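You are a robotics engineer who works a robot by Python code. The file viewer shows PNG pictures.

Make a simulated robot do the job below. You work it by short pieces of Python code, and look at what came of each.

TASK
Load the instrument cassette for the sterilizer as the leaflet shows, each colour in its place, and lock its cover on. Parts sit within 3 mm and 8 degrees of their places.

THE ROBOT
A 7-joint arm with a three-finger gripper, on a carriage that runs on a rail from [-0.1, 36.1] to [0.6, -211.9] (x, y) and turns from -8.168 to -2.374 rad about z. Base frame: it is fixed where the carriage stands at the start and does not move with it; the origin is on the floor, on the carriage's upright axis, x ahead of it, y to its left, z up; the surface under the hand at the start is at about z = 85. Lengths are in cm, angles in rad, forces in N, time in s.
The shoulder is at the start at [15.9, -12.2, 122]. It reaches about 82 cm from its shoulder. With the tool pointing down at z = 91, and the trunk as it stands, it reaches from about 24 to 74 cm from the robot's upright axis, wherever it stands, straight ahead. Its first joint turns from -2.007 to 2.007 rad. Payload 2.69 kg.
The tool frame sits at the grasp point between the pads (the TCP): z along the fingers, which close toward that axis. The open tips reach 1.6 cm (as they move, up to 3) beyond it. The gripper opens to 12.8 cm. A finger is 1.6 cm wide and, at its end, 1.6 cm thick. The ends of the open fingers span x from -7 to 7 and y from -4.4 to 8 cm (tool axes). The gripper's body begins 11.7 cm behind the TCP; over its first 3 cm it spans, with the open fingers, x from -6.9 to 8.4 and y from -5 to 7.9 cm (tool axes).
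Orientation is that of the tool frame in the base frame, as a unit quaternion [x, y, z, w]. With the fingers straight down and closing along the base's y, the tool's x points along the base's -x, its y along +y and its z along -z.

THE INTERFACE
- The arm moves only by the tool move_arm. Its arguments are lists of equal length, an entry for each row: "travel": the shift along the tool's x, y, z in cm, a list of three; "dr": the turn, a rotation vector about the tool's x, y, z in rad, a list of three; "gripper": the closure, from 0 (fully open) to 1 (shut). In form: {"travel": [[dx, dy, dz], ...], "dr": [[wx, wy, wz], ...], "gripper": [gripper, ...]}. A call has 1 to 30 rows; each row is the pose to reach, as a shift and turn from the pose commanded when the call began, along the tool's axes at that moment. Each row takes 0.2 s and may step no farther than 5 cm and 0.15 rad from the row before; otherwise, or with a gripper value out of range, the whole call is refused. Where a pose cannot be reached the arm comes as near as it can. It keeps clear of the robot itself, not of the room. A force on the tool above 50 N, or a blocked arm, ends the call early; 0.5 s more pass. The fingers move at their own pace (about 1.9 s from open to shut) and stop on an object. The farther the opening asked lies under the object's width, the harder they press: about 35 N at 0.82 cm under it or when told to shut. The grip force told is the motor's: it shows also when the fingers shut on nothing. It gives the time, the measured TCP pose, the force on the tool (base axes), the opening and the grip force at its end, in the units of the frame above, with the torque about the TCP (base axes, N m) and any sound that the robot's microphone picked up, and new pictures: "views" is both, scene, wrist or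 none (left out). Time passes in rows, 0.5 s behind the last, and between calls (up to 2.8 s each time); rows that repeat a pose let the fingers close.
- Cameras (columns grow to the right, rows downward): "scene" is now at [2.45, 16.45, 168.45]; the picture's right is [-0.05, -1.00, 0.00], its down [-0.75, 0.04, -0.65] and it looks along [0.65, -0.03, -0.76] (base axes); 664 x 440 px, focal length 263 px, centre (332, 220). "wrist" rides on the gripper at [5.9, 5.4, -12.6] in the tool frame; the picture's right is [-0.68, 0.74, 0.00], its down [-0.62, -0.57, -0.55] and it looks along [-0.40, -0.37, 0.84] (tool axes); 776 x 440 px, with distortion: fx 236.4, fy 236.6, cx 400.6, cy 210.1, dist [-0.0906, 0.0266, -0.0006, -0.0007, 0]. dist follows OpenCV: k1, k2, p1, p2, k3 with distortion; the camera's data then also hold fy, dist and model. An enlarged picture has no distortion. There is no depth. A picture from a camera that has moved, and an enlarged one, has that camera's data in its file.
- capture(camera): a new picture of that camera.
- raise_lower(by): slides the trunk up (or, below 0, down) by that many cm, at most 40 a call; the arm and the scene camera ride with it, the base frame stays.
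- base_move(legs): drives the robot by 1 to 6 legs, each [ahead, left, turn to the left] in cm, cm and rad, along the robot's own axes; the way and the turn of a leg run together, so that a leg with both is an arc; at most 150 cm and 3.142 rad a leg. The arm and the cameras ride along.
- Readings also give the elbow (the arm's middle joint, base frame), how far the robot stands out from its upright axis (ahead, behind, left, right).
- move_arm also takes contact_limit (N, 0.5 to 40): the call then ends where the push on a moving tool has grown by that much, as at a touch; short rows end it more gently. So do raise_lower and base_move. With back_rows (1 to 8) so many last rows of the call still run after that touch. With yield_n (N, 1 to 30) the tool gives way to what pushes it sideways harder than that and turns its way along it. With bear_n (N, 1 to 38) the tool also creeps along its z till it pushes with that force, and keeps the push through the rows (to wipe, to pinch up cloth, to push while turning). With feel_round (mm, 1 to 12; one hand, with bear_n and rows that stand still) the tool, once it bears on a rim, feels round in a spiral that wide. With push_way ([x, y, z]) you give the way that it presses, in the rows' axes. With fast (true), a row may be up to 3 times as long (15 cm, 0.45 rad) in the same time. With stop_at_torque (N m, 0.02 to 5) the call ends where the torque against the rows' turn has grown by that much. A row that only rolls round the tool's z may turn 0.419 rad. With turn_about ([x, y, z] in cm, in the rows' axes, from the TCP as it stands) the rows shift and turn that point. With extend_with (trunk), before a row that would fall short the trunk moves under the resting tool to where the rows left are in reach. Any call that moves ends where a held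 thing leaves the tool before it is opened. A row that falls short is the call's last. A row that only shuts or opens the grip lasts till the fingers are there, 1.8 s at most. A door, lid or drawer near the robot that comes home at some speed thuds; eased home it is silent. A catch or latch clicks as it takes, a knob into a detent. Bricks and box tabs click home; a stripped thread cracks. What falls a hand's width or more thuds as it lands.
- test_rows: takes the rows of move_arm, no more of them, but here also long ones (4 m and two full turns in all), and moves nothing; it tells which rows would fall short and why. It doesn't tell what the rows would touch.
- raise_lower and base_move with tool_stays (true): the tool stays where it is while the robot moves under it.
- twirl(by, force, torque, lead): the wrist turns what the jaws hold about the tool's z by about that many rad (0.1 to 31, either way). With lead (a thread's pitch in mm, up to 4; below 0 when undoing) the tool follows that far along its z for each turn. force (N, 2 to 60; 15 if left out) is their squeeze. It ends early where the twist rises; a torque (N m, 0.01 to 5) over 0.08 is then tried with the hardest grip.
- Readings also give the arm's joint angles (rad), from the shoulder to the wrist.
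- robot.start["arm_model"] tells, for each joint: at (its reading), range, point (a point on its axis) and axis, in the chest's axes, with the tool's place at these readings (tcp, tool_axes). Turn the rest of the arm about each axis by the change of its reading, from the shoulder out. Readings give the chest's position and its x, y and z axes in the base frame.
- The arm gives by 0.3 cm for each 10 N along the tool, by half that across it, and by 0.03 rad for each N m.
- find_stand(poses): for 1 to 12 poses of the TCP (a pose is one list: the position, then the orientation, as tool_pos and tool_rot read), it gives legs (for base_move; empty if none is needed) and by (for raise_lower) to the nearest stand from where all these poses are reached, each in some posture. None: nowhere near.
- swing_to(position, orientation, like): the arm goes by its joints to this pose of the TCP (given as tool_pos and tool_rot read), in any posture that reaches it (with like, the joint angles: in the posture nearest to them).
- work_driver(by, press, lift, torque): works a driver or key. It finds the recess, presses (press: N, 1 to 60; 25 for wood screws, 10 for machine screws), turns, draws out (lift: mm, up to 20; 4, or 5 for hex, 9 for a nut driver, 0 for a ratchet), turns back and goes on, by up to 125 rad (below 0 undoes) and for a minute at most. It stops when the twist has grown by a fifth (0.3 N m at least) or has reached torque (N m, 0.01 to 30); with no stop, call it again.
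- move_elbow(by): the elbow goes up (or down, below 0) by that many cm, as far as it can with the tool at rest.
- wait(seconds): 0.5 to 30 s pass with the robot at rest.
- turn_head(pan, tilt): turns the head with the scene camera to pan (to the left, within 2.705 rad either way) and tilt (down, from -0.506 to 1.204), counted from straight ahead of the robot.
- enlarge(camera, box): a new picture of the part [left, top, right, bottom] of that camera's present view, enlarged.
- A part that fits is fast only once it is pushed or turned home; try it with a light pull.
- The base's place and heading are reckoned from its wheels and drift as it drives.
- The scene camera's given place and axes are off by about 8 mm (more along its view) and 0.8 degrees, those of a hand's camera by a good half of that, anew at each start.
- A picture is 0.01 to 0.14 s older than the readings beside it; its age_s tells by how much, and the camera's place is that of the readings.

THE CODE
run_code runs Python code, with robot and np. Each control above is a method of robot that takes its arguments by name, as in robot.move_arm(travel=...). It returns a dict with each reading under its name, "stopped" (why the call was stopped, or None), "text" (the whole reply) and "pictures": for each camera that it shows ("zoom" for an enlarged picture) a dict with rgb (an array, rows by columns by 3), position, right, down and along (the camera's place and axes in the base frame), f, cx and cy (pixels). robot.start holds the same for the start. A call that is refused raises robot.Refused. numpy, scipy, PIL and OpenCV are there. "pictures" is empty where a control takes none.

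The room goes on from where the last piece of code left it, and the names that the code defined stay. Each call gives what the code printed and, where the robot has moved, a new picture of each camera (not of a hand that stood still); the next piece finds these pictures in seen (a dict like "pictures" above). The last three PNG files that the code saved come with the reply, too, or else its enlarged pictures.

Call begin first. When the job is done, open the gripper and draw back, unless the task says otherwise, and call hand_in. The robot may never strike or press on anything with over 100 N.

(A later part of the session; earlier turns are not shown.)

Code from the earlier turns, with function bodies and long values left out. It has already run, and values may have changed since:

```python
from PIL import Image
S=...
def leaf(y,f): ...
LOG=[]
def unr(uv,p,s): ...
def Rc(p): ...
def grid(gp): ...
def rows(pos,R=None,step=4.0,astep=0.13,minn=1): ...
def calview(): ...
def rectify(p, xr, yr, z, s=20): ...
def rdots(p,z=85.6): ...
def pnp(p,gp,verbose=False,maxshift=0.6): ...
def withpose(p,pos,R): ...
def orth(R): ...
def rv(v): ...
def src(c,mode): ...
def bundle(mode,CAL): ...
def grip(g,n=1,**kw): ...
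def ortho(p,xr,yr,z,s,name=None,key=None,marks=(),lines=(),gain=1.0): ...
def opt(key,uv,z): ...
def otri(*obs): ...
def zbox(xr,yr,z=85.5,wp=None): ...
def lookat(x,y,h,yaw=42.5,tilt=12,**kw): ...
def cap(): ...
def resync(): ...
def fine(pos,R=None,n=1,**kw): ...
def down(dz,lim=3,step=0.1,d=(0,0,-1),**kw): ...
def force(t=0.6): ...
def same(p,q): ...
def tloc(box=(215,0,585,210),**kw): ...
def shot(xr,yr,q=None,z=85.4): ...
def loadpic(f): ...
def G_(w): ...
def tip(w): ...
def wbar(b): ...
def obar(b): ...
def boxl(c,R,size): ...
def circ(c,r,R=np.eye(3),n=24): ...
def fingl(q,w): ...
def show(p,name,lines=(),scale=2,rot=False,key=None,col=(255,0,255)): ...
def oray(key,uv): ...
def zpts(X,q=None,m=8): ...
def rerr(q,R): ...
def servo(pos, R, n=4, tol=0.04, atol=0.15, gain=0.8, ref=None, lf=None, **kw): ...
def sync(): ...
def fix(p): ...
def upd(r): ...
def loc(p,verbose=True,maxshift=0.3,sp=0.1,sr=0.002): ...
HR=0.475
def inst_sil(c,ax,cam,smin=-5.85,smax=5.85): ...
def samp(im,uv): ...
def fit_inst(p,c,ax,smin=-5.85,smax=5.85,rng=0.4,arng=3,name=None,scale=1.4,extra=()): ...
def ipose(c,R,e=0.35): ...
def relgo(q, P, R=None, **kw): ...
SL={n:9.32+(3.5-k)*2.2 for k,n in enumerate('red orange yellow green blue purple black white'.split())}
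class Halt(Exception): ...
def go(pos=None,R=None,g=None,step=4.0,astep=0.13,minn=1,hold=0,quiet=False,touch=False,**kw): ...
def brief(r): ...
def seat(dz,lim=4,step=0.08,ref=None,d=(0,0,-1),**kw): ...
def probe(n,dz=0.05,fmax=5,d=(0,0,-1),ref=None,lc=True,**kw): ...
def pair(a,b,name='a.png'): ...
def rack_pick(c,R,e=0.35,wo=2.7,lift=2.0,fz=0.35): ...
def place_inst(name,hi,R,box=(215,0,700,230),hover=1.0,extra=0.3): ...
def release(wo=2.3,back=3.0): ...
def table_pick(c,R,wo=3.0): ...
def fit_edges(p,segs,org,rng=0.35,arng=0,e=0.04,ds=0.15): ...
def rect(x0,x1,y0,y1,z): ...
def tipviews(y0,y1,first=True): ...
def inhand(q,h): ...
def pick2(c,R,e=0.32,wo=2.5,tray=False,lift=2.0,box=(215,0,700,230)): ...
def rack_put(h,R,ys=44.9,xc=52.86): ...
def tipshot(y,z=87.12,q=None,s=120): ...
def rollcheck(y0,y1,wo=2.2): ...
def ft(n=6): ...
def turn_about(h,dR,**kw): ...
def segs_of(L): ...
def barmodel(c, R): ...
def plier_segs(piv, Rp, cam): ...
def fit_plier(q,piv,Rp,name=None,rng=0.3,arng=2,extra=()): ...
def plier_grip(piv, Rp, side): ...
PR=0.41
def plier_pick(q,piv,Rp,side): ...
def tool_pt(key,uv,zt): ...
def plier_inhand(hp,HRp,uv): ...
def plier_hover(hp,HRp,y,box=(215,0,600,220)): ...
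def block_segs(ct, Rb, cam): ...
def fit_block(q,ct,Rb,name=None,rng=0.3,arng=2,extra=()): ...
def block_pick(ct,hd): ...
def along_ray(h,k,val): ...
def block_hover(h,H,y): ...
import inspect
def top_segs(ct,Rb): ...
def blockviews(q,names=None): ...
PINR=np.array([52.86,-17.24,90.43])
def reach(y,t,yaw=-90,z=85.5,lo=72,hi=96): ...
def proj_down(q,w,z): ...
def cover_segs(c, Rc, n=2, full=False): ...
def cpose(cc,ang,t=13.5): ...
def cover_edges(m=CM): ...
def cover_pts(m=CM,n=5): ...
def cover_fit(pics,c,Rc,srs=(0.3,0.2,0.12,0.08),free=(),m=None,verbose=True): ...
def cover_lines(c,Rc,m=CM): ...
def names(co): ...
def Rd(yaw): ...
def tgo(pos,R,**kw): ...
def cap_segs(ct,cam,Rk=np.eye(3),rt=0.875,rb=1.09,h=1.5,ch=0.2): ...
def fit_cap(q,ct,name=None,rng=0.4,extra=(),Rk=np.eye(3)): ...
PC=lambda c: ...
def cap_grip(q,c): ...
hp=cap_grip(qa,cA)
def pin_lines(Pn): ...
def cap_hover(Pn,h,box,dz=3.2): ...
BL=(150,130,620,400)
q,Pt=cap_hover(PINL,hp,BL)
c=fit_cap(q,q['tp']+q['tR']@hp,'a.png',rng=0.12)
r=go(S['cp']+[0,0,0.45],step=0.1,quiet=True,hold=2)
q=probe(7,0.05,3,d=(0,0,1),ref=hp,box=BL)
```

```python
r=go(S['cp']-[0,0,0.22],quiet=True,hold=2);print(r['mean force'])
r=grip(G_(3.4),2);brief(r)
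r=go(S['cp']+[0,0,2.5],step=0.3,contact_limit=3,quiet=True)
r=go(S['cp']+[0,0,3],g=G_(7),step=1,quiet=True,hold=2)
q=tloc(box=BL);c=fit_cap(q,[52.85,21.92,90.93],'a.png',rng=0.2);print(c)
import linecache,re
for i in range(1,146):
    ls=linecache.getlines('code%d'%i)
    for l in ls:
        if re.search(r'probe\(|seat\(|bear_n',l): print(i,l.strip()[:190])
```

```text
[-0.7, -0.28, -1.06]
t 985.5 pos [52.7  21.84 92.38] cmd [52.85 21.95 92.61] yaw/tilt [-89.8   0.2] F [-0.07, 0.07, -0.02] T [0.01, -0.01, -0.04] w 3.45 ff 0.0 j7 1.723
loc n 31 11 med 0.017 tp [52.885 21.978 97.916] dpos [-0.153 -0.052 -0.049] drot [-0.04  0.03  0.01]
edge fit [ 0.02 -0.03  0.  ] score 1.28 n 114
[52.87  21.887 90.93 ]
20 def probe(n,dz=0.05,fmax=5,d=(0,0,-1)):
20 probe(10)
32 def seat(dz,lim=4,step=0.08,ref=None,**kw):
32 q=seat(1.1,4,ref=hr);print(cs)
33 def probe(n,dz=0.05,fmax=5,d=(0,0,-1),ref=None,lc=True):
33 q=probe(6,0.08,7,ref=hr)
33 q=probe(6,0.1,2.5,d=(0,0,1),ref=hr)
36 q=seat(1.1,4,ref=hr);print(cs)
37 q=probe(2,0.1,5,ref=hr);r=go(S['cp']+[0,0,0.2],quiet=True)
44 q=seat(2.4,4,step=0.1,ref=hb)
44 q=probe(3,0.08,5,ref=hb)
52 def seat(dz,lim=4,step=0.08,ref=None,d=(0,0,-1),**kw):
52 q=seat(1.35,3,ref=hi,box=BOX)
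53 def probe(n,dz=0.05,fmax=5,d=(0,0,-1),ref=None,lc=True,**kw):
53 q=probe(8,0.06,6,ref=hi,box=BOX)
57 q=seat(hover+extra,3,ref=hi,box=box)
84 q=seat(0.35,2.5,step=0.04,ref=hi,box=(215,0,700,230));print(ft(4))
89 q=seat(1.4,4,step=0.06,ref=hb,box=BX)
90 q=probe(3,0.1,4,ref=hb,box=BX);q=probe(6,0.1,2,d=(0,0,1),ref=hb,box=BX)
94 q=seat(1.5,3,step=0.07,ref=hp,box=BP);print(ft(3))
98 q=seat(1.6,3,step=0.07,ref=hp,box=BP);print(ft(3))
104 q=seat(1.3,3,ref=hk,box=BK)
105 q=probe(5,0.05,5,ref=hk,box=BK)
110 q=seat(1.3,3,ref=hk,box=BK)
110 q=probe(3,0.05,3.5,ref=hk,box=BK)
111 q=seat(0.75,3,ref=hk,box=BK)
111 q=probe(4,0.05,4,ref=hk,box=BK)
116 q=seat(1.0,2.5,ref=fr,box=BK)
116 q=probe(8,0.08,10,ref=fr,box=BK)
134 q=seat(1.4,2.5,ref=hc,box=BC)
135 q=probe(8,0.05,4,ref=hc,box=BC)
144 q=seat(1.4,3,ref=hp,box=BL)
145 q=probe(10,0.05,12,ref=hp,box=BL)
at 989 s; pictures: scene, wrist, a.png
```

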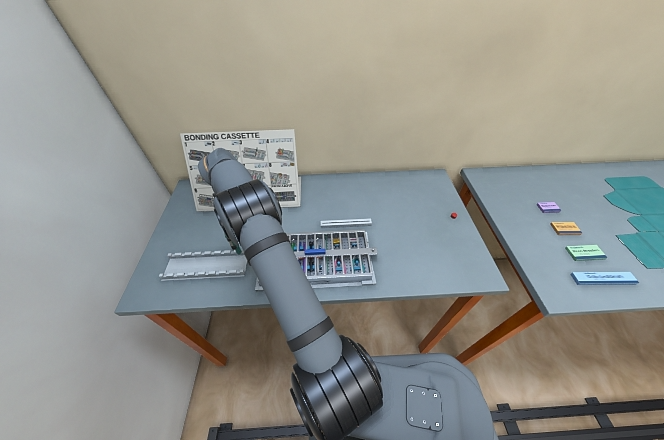

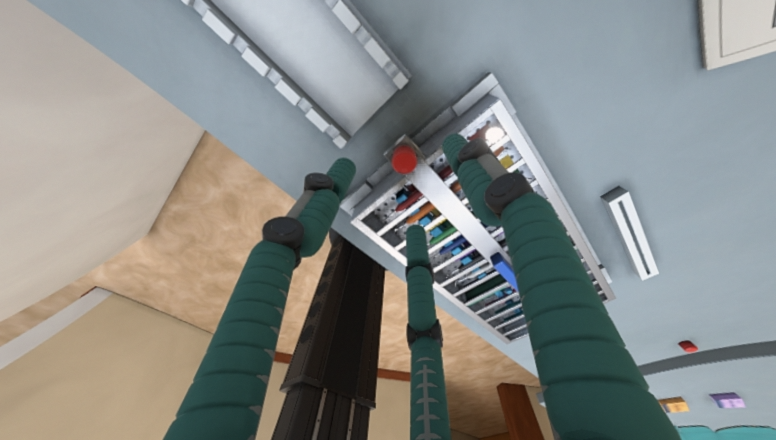

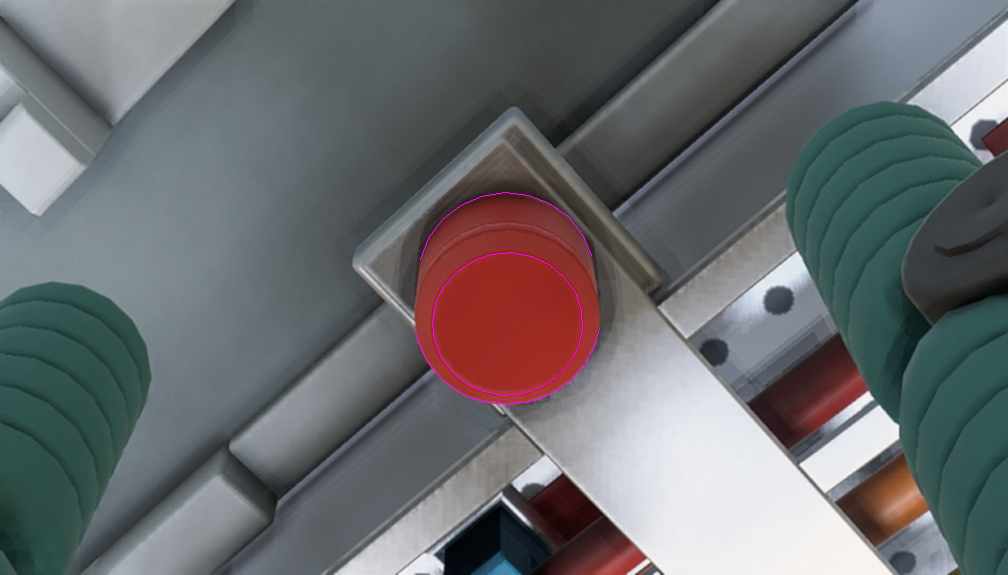

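```python
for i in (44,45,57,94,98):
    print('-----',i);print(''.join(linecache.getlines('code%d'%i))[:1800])
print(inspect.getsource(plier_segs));print(SL,PR,HR,[ (w_,round(tip(w_),2)) for w_ in (2,5,9,10.5,12)]);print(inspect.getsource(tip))
```

```text
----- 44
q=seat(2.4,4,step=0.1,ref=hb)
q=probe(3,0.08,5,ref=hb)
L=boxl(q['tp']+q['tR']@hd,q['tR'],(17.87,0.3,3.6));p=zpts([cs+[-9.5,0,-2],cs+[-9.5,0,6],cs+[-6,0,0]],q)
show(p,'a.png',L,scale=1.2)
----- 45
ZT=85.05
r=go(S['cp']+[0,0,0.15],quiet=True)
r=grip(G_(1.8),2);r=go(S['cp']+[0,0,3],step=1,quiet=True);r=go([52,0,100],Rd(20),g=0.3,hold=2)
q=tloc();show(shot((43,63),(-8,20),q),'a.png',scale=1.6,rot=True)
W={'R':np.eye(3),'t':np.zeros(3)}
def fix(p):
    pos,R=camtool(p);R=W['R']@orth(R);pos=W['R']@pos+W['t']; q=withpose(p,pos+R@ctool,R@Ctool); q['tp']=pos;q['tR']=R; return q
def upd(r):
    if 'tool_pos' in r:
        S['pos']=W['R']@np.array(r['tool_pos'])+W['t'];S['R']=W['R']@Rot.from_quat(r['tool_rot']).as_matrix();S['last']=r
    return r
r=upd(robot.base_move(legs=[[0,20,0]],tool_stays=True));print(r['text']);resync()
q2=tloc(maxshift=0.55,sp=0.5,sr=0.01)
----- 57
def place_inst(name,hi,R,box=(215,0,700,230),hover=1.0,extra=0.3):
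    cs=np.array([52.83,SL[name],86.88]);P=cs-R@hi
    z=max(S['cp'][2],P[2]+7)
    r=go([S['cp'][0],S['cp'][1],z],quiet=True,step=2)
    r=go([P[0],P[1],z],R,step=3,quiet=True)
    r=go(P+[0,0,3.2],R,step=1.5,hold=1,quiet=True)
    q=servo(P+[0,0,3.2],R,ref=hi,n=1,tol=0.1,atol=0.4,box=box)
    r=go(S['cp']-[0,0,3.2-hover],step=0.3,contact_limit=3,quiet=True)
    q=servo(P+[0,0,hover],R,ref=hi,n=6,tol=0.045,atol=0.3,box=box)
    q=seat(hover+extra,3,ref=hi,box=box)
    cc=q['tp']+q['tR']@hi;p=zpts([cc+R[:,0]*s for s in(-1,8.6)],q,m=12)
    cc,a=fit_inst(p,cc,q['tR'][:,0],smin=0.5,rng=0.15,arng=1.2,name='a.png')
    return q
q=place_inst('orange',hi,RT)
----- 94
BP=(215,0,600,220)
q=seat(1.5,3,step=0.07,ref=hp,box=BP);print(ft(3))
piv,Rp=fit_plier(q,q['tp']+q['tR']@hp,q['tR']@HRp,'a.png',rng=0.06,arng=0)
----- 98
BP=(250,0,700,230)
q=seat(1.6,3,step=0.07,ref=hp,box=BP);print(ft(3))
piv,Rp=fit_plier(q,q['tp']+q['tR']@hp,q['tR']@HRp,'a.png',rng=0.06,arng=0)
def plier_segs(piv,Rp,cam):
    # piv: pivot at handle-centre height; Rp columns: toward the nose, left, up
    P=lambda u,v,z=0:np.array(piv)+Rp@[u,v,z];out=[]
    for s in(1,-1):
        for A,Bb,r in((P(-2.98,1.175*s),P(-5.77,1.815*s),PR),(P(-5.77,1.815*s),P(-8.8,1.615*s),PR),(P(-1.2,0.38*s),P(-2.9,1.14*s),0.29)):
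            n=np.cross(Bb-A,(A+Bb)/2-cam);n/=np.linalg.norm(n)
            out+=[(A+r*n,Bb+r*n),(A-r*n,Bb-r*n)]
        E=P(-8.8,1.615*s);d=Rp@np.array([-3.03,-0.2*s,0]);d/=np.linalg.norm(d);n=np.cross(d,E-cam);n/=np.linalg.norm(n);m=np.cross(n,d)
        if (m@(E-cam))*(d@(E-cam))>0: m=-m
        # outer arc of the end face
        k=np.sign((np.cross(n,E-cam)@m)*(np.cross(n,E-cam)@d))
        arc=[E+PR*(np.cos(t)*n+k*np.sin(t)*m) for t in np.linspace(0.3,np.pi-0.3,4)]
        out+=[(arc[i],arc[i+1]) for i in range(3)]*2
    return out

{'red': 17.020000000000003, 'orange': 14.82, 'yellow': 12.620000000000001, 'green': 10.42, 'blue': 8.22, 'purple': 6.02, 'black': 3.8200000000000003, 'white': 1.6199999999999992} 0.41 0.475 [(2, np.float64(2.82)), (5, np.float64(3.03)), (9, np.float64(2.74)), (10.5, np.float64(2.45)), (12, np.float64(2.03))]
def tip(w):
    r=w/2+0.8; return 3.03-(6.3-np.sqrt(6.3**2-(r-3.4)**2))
at 989 s; pictures: none, as the robot has not moved
```

```python
w=10.5;rr=w/2+0.8;fs=np.array([0,rr,tip(w)]);R=Rd(90)
r=go([55,12,102],Rd(-45),g=G_(w),quiet=True)
r=tgo([60,2,102],Rd(20),quiet=True)
X=np.array([56.5,-2.07,89.0]);P=X-R@fs
r=tgo(P+[0,0,8],R,quiet=True)
r=go(P+[0,0,3.5],R,step=1.5,hold=1,quiet=True)
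BF=(380,0,776,260)
q=servo(P+[0,0,3.5],R,ref=fs,n=2,tol=0.08,atol=0.5,box=BF)
p=zpts([X+[a,b,z] for a in(-4,4) for b in(-4,4) for z in(0,3)],q,m=5);show(p,'a.png',proj_down(q,w,3.07)+cover_lines([52.78,2.33,89.44],np.eye(3))[:0],scale=1.3)
```

```text
servo 0 err [-0.096 -0.039 -0.031] rot [-0.19  0.19  0.24] nd 21
  servo 1 err [-0.022 -0.054 -0.012] rot [-0.13 -0.01  0.22] nd 18
at 997 s; pictures: scene, wrist, a.png
```

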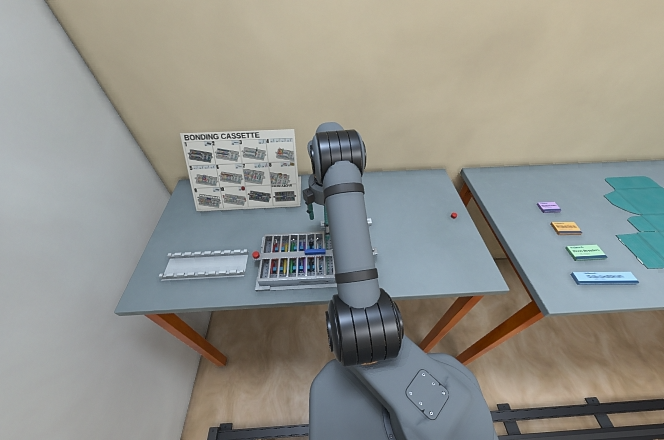

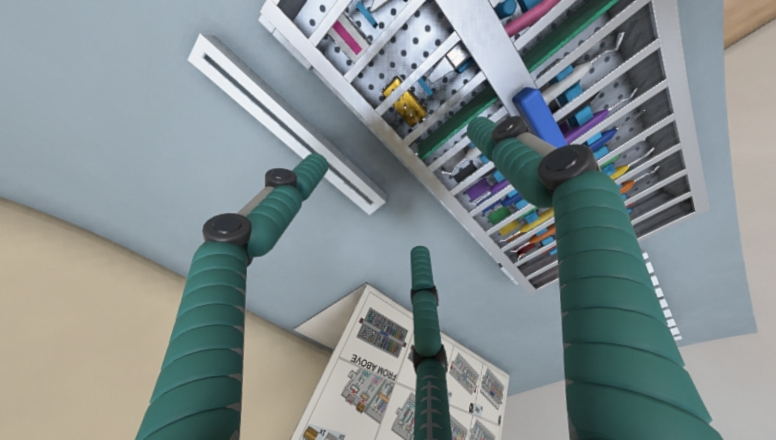

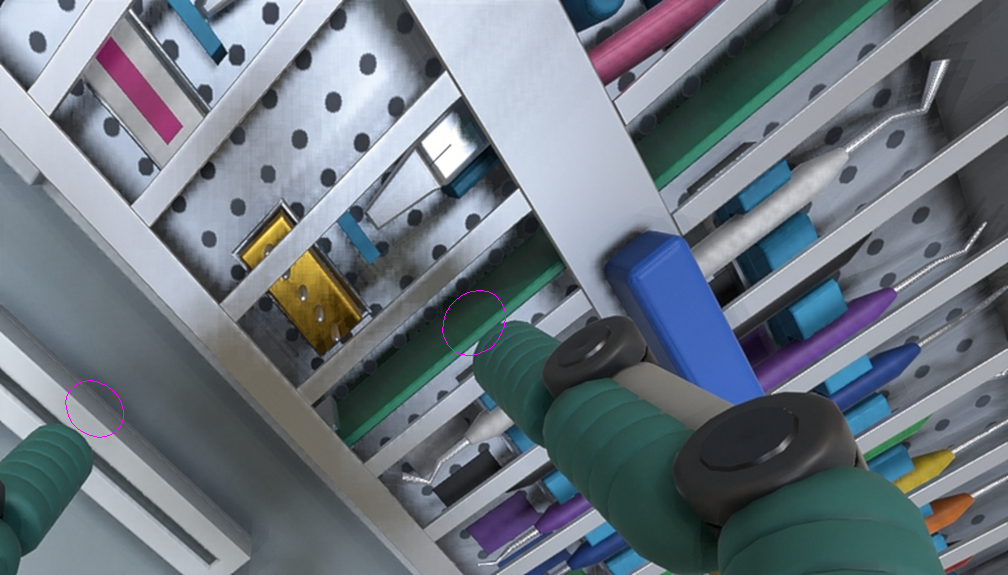

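```python
r=go(S['cp']-[0,0,2.7],step=0.3,contact_limit=2.5,quiet=True)
q=servo(P+[0,0,0.8],R,ref=fs,n=1,tol=0.12,atol=0.6,box=BF)
q=seat(1.1,2.5,ref=fs,box=BF)
if (q['tp']+q['tR']@fs)[2]<89.25: q=probe(9,0.12,11,ref=fs,box=BF)
p=zpts([X+[a,b,z] for a in(-4,4) for b in(-4,4) for z in(0,3)],q,m=5);show(p,'a.png',scale=1.3)
r=go(S['cp']+[0,0,1.6],step=0.3,quiet=True)
```

```text
servo 0 err [ 0.109 -0.157 -0.012] rot [-0.2   0.2   0.25] nd 28
  servo 1 err [-0.003  0.009 -0.094] rot [ 0.29 -0.47 -0.32] nd 31
ref at [56.383 -2.014 88.827] F [0.19 0.18 0.82] T [0.0, 0.09, -0.03] nd 22
cmd [62.53 -1.97 91.09] at [56.36 -2.01 88.8 ] F [0.46 0.02 3.79] T [0.01, 0.25, -0.02]
cmd [62.53 -1.97 90.97] at [56.4  -2.01 88.78] F [ 0.15 -0.28  5.68] T [0.01, 0.39, 0.04]
cmd [62.53 -1.97 90.85] at [56.31 -2.01 88.77] F [-0.19 -0.31  7.74] T [0.01, 0.51, 0.01]
cmd [62.53 -1.97 90.73] at [56.25 -2.01 88.74] F [-0.78 -0.39  9.59] T [0.01, 0.68, -0.02]
cmd [62.53 -1.97 90.61] at [56.23 -2.01 88.73] F [-0.74 -0.28 10.97] T [0.05, 0.73, 0.03]
cmd [62.53 -1.97 90.49] at [56.19 -2.01 88.72] F [-0.99  0.15 12.37] T [0.04, 0.89, 0.02]
at 1010 s; pictures: scene, wrist, a.png
```

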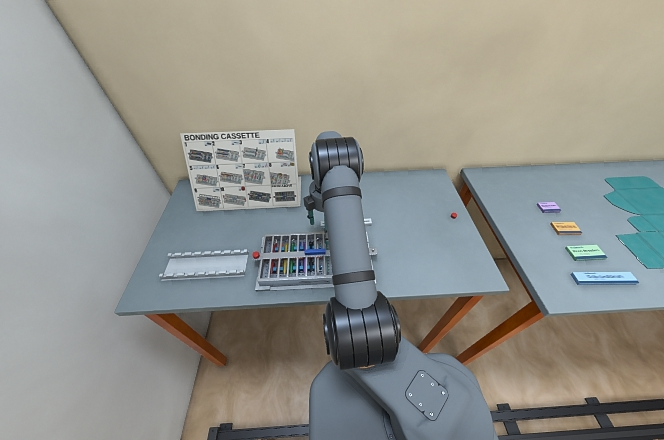

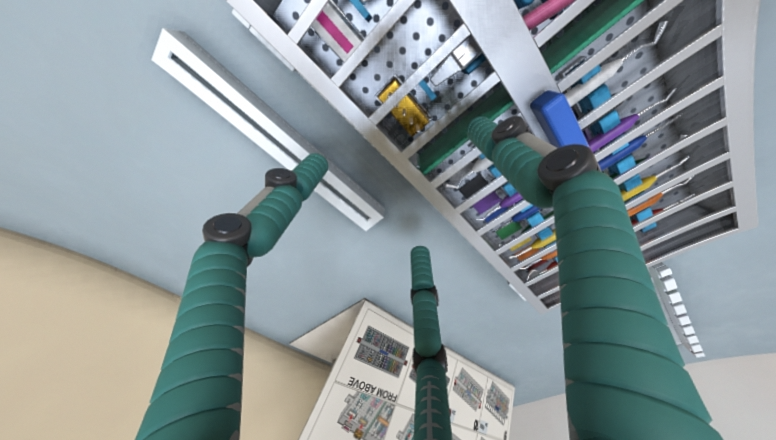

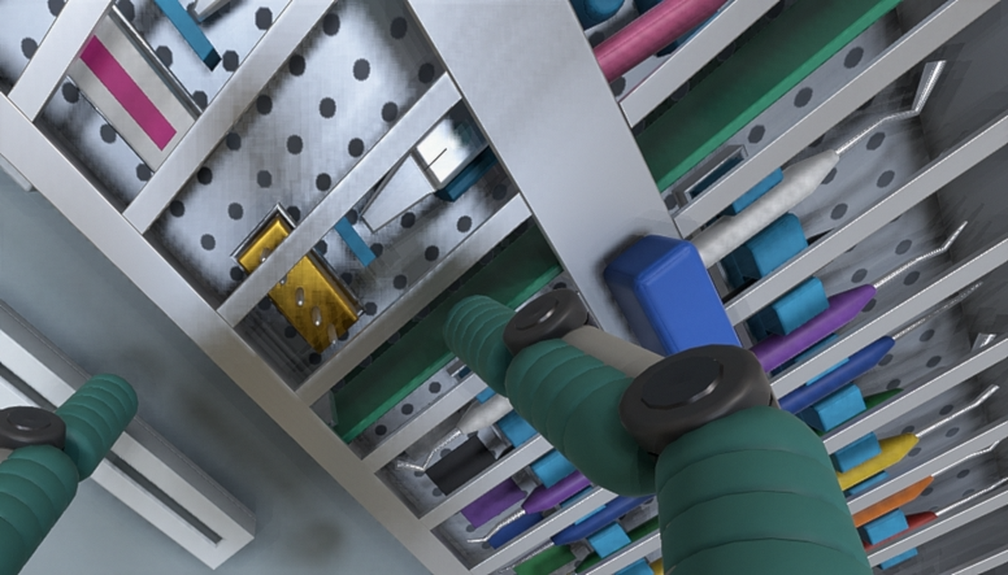

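```python
r=go(S['cp']+[0,0,3],step=1,quiet=True)
r=go([60.5,0.5,95.5],quiet=True,hold=2)
qa=tloc(box=BF);pA=shot((52,59),(-8.5,-2),qa,z=87.3);ia=ortho(pA,(52.5,58.5),(-8,-2.5),87.3,110,key='A');print(qa['position'])
r=go([66,2.5,95.5],quiet=True,hold=2)
qb=tloc(box=BF);pB=shot((52,59),(-8.5,-2),qb,z=87.3);ib=ortho(pB,(52.5,58.5),(-8,-2.5),87.3,110,key='B');print(qb['position'])
im=Image.new('RGB',(ia.width*2,ia.height));im.paste(ia,(0,0));im.paste(ib,(ia.width,0));im.save('a.png');print(ia.width)
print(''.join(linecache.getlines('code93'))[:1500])
```

```text
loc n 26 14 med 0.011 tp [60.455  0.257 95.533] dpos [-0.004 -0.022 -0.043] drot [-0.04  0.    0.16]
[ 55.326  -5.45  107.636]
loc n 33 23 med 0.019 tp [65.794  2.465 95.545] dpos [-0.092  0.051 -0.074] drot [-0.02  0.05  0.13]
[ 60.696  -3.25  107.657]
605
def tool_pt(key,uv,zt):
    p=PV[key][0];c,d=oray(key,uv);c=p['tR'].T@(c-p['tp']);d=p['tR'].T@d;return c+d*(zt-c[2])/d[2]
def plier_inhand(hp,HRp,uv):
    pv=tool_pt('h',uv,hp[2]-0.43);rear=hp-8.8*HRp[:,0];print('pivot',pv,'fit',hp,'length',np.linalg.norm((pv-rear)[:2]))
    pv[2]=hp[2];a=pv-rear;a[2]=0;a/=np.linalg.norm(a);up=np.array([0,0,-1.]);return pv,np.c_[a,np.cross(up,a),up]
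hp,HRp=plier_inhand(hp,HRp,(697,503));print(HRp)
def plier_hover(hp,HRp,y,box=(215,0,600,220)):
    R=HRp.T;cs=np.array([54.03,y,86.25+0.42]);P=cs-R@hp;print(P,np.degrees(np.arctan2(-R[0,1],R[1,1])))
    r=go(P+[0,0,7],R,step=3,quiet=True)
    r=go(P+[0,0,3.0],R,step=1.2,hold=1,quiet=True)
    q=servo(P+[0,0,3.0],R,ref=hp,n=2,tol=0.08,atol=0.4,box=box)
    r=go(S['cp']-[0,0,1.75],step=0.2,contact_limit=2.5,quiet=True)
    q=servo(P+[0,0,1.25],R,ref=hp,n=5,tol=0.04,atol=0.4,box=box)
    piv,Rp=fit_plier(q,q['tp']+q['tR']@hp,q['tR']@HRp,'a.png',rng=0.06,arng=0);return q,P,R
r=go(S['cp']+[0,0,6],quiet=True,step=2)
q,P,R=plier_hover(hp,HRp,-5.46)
at 1013 s; pictures: scene, wrist, a.png
```

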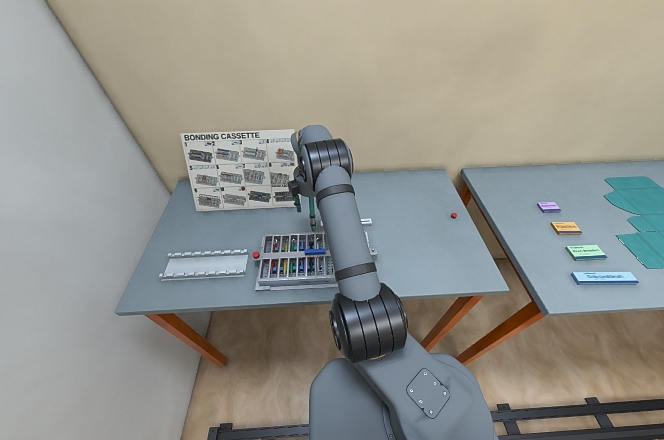

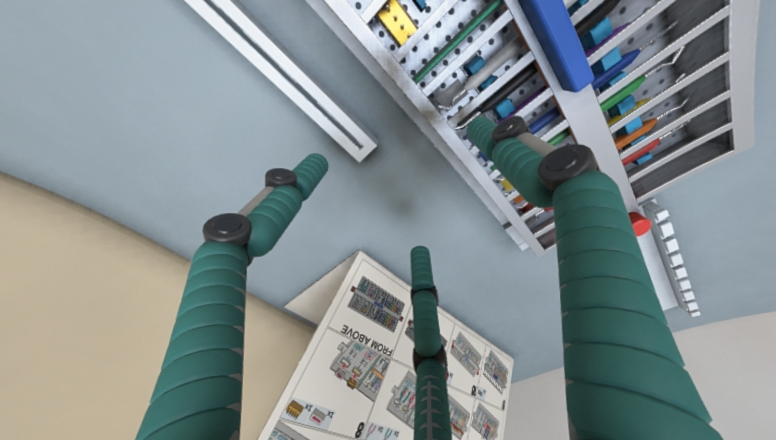

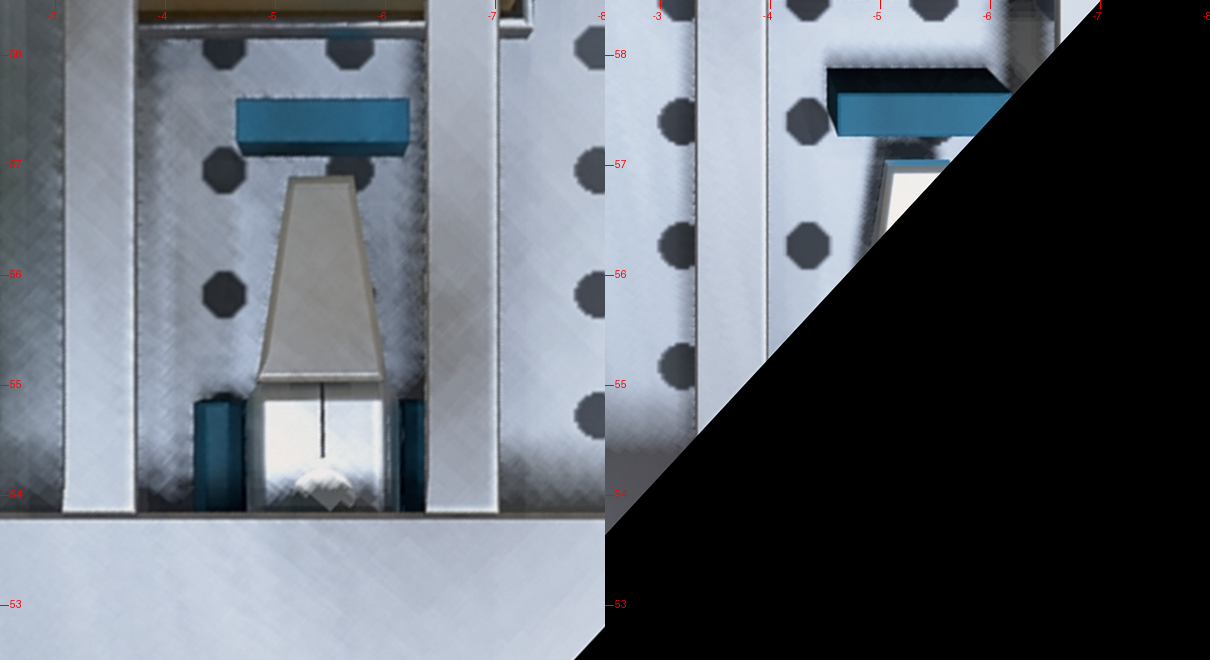

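```python
X=np.array([55.7,-5.12,87.1]);P=X-R@fs
r=go(P+[0,0,5.2],R,step=2,quiet=True)
r=go(P+[0,0,3.0],R,step=0.6,contact_limit=2.5,hold=1,quiet=True)
q=servo(P+[0,0,3.0],R,ref=fs,n=2,tol=0.1,atol=0.6,box=BF)
r=go(S['cp']-[0,0,2.4],step=0.2,contact_limit=2.5,quiet=True,touch=True)
q=tloc(box=BF,verbose=False);print(q['tp']+q['tR']@fs,force())
if not r.get('bad'):
    q=seat(0.9,2.5,ref=fs,box=BF)
p=zpts([X+[a,b,z] for a in(-4,4) for b in(-4,4) for z in(0,3)],q,m=5);show(p,'a.png',scale=1.3)
```

```text
servo 0 err [-0.049 -0.027  0.021] rot [-0.2   0.15 -0.1 ] nd 17
[55.622 -5.141 87.804] [ 0.05 -0.26  0.  ]
t 1022.3 pos [61.81 -5.27 89.42] cmd [61.75 -5.12 89.25] yaw/tilt [89.9  0.1] F [0.2, -0.7, 1.6] T [-0.01, 0.01, 0.02] w 10.42 ff 0.3 j7 -1.759
   > stopped in row 12: the force on the tool changed by as much as was asked; the commanded pose now lies on the row's line, as far along as the tool got
ref at [55.679 -5.197 87.032] F [ 0.15 -0.18  0.46] T [0.0, 0.05, 0.03] nd 13
at 1023 s; pictures: scene, wrist, a.png
```

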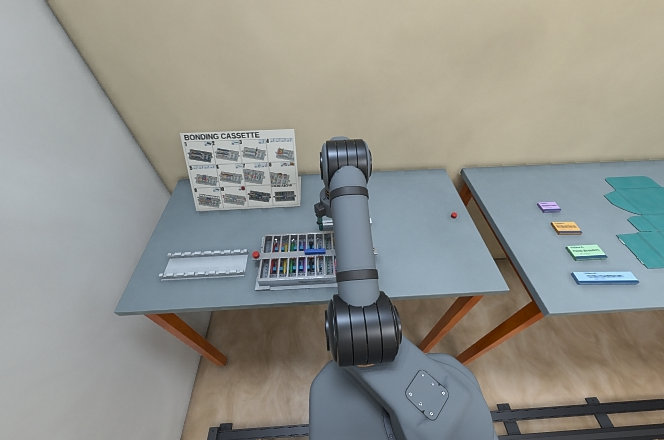

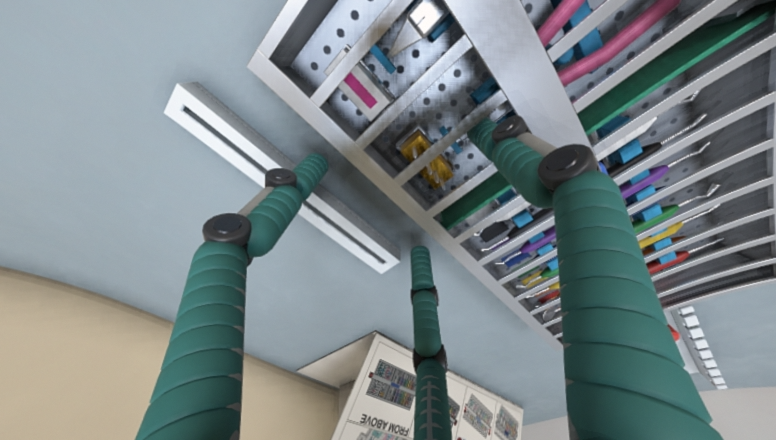

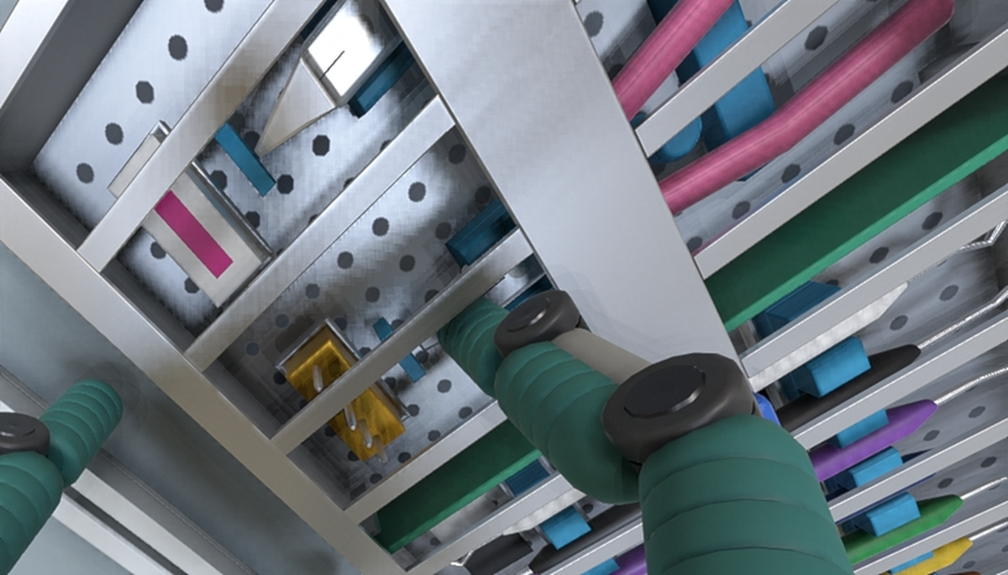

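```python
q=probe(8,0.12,10,ref=fs,box=BF)
r=go(S['cp']+[0,0,1.2],step=0.2,quiet=True)
r=go(S['cp']+[0,0,3],step=0.3,contact_limit=3,quiet=True)
r=go(S['cp']+[0,0,2.5],step=1,quiet=True)
r=go([60.5,0.5,95.5],quiet=True,hold=2)
qb=tloc(box=BF);pB=shot((52,59),(-8.5,-2),qb,z=87.3);ib=ortho(pB,(52.5,58.5),(-8,-2.5),87.3,110,key='B');print(qb['position'])
im=Image.new('RGB',(ia.width*2,ia.height));im.paste(ia,(0,0));im.paste(ib,(ia.width,0));im.save('a.png')
```

```text
cmd [61.82 -5.15 89.34] at [55.65 -5.19 87.02] F [ 0.59 -0.26  2.47] T [-0.01, 0.15, 0.0]
cmd [61.82 -5.15 89.22] at [55.58 -5.18 87.01] F [0.58 0.29 4.38] T [-0.01, 0.26, 0.03]
cmd [61.82 -5.15 89.1 ] at [55.59 -5.18 87.  ] F [-0.01 -0.12  6.82] T [0.0, 0.46, -0.04]
cmd [61.82 -5.15 88.98] at [55.53 -5.19 86.97] F [-0.66 -0.26  9.03] T [0.02, 0.55, 0.01]
cmd [61.82 -5.15 88.86] at [55.47 -5.17 86.96] F [-0.33 -1.41  9.75] T [-0.01, 0.66, 0.07]
cmd [61.82 -5.15 88.74] at [55.43 -5.17 86.95] F [-0.53 -0.15 11.79] T [-0.03, 0.8, 0.07]
loc n 33 17 med 0.018 tp [60.559  0.315 95.449] dpos [-0.074  0.051 -0.025] drot [0.03 0.13 0.12]
[ 55.546  -5.323 107.632]
at 1034 s; pictures: scene, wrist, a.png
```

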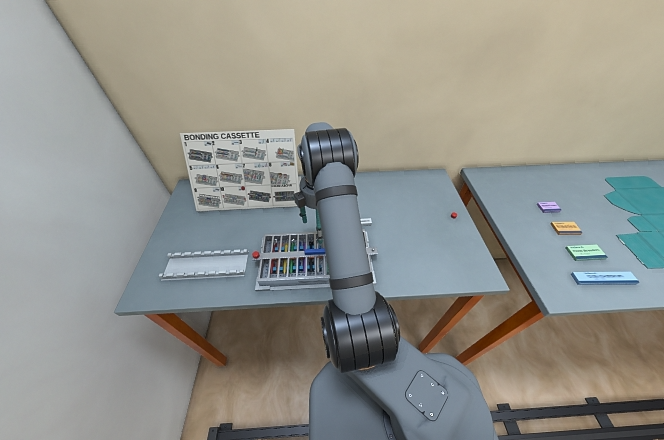

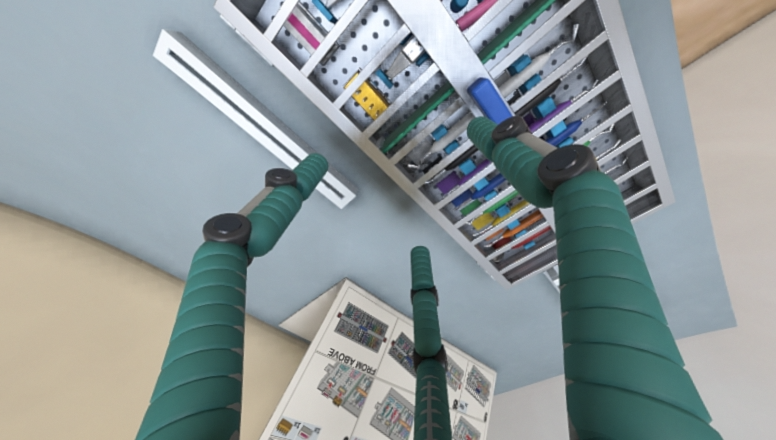

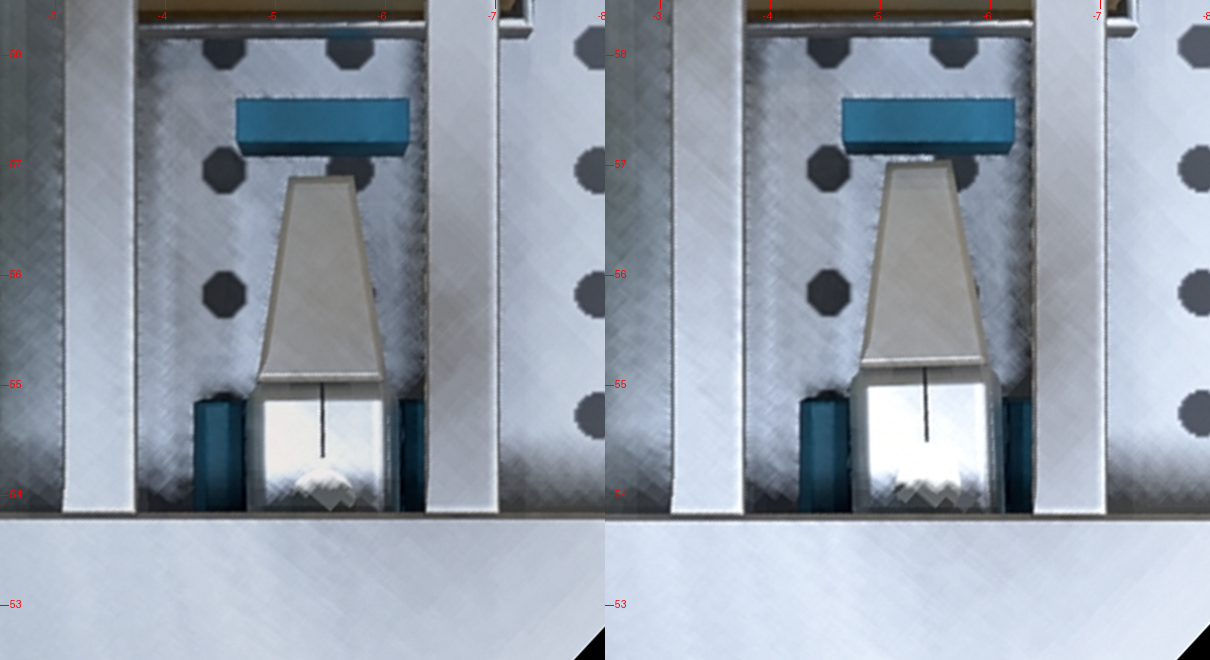

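```python
r=go(S['cp']+[0,0,5],quiet=True)
r=tgo([57,-8,101],Rd(0),quiet=True)
r=tgo([56,-12,101],Rd(-90),g=G_(7),quiet=True,hold=1)
upd(robot.base_move(legs=[[0,-20,0]],tool_stays=True));resync();q=tloc(box=(100,0,500,260),maxshift=0.55,sp=0.5,sr=0.01)
print(S['last']['robot x, y, heading'],S['last']['joint angles'])
r=tgo([70,-52.7,100],Rd(-90),quiet=True)
r=tgo([70,-52.7,93],Rd(-90),g=G_(6),step=2,quiet=True,hold=2)
qa=cap();cB=fit_cap(qa,[70,-52.7,86.55],'a.png',rng=0.9);print(cB)
```

```text
loc n 57 36 med 0.008 tp [ 56.032 -12.007 101.031] dpos [-0.172 -0.062 -0.129] drot [ 0.06 -0.01  0.04]
[-0.16, -36.79, -0.01] [-1.213, 0.976, 0.813, 1.271, -0.344, 1.239, 1.454]
edge fit [0.1  0.09 0.  ] score 1.94 n 114
[ 70.098 -52.608  86.55 ]
at 1050 s; pictures: scene, wrist, a.png
```

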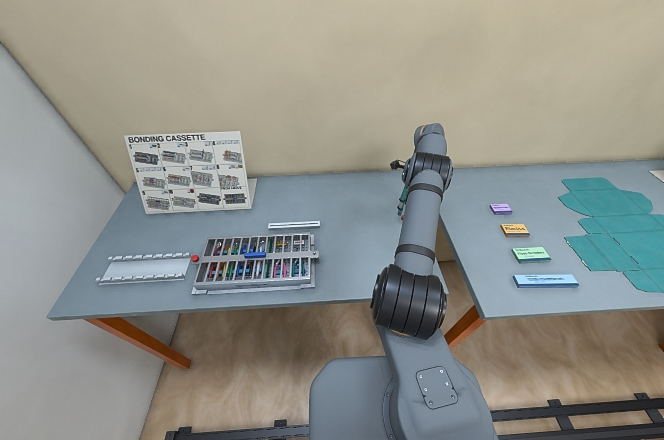

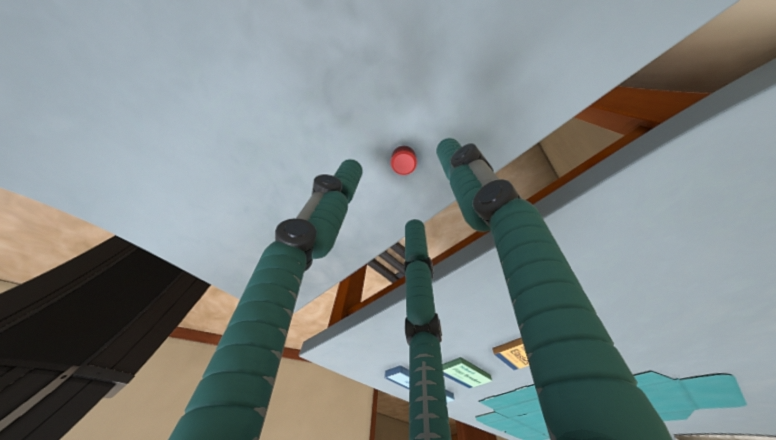

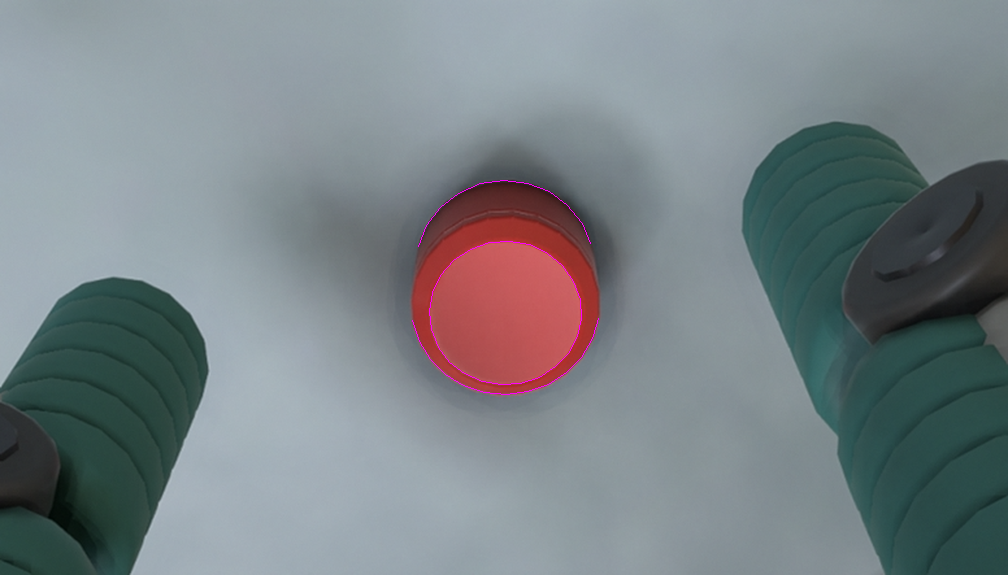

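```python
r=go(g=G_(3.6),quiet=True,hold=1)
r=relgo(qa,PC(cB)+[0,0,1.7],Rd(-90),step=1,hold=2)
qa=cap();cB=fit_cap(qa,cB,'b.png',rng=0.3,extra=proj_down(qa,3.6,1.7));print(cB,qa['tp'])
hp=cap_grip(qa,cB)
```

```text
t 1051.8 pos [ 69.85 -52.77  89.95] cmd [ 70.05 -52.61  90.04] yaw/tilt [-90.3   0.4] F [0.18, 0.33, -0.64] T [0.01, -0.01, 0.0] w 3.55 ff 0.0 j7 0.813
edge fit [ 0.1  -0.02  0.  ] score 1.88 n 114
[ 70.2   -52.627  86.55 ] [ 70.113 -52.633  89.936]
t 1054.6 pos [ 69.96 -52.67  88.27] cmd [ 70.13 -52.61  88.41] yaw/tilt [-89.8   0.5] F [0.14, 0.3, -0.19] T [-0.03, 0.04, 0.0] w 2.11 ff 16.7 j7 0.815
edge fit [-0.18  0.26  0.  ] score 1.62 n 114
[-0.058 -0.083  1.796]
t 1056.2 pos [ 69.93 -52.72  89.64] cmd [ 70.13 -52.61  89.91] yaw/tilt [-89.8   0.5] F [0.1, -0.1, -0.7] T [0.03, 0.0, 0.03] w 2.11 ff 16.5 j7 0.805
edge fit [-0.01 -0.01  0.  ] score 1.7 n 114
[-0.065 -0.091  1.796] [-0.11 -0.06 -0.15]
at 1057 s; pictures: scene, wrist, b.png, a.png
```

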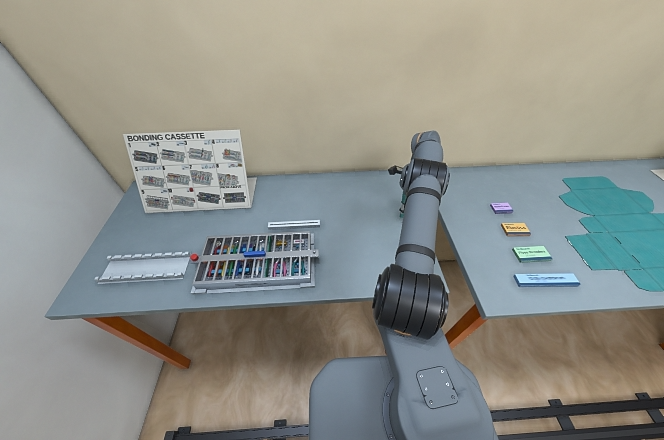

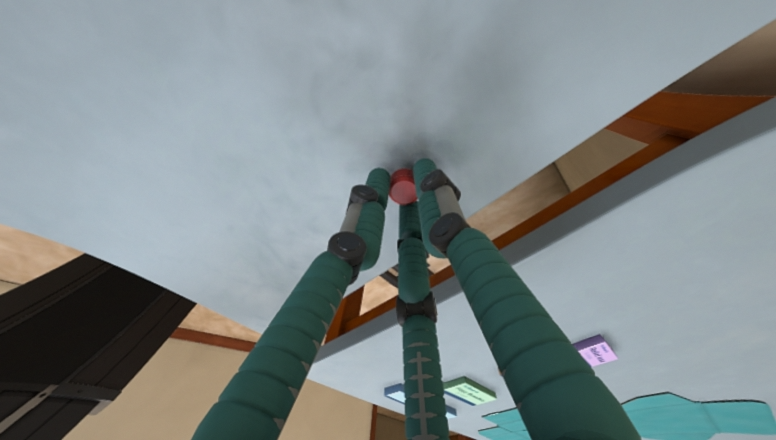

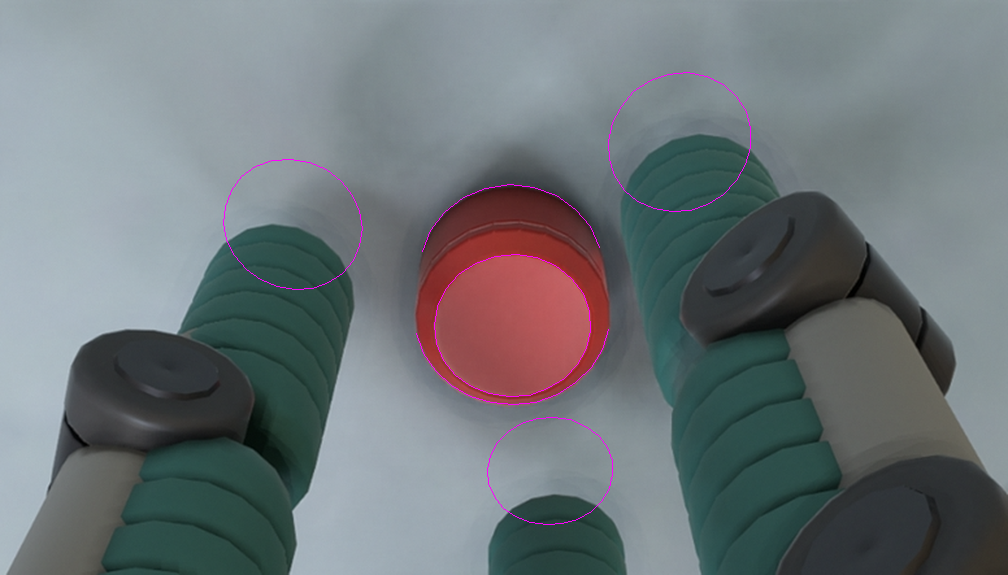

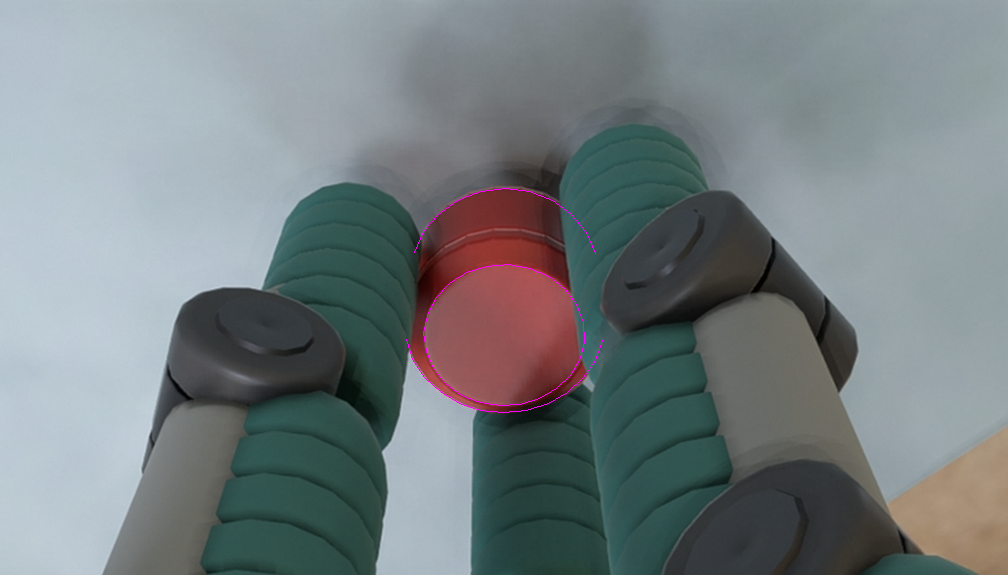

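```python
hp=along_ray(hp,0,-0.005);print(hp)
BR=(100,0,420,260)
q,Pt=cap_hover(PINR,hp,BR)
```

```text
[-0.005 -0.038  1.653]
  servo 0 err [-0.142  0.097 -0.054] rot [0.11 0.3  0.23] nd 38
  servo 1 err [-0.089 -0.038 -0.08 ] rot [ 0.1  -0.33 -0.34] nd 38
  servo 2 err [-0.045  0.024  0.064] rot [-0.15  0.06  0.01] nd 38
at 1064 s; pictures: scene, wrist, a.png
```

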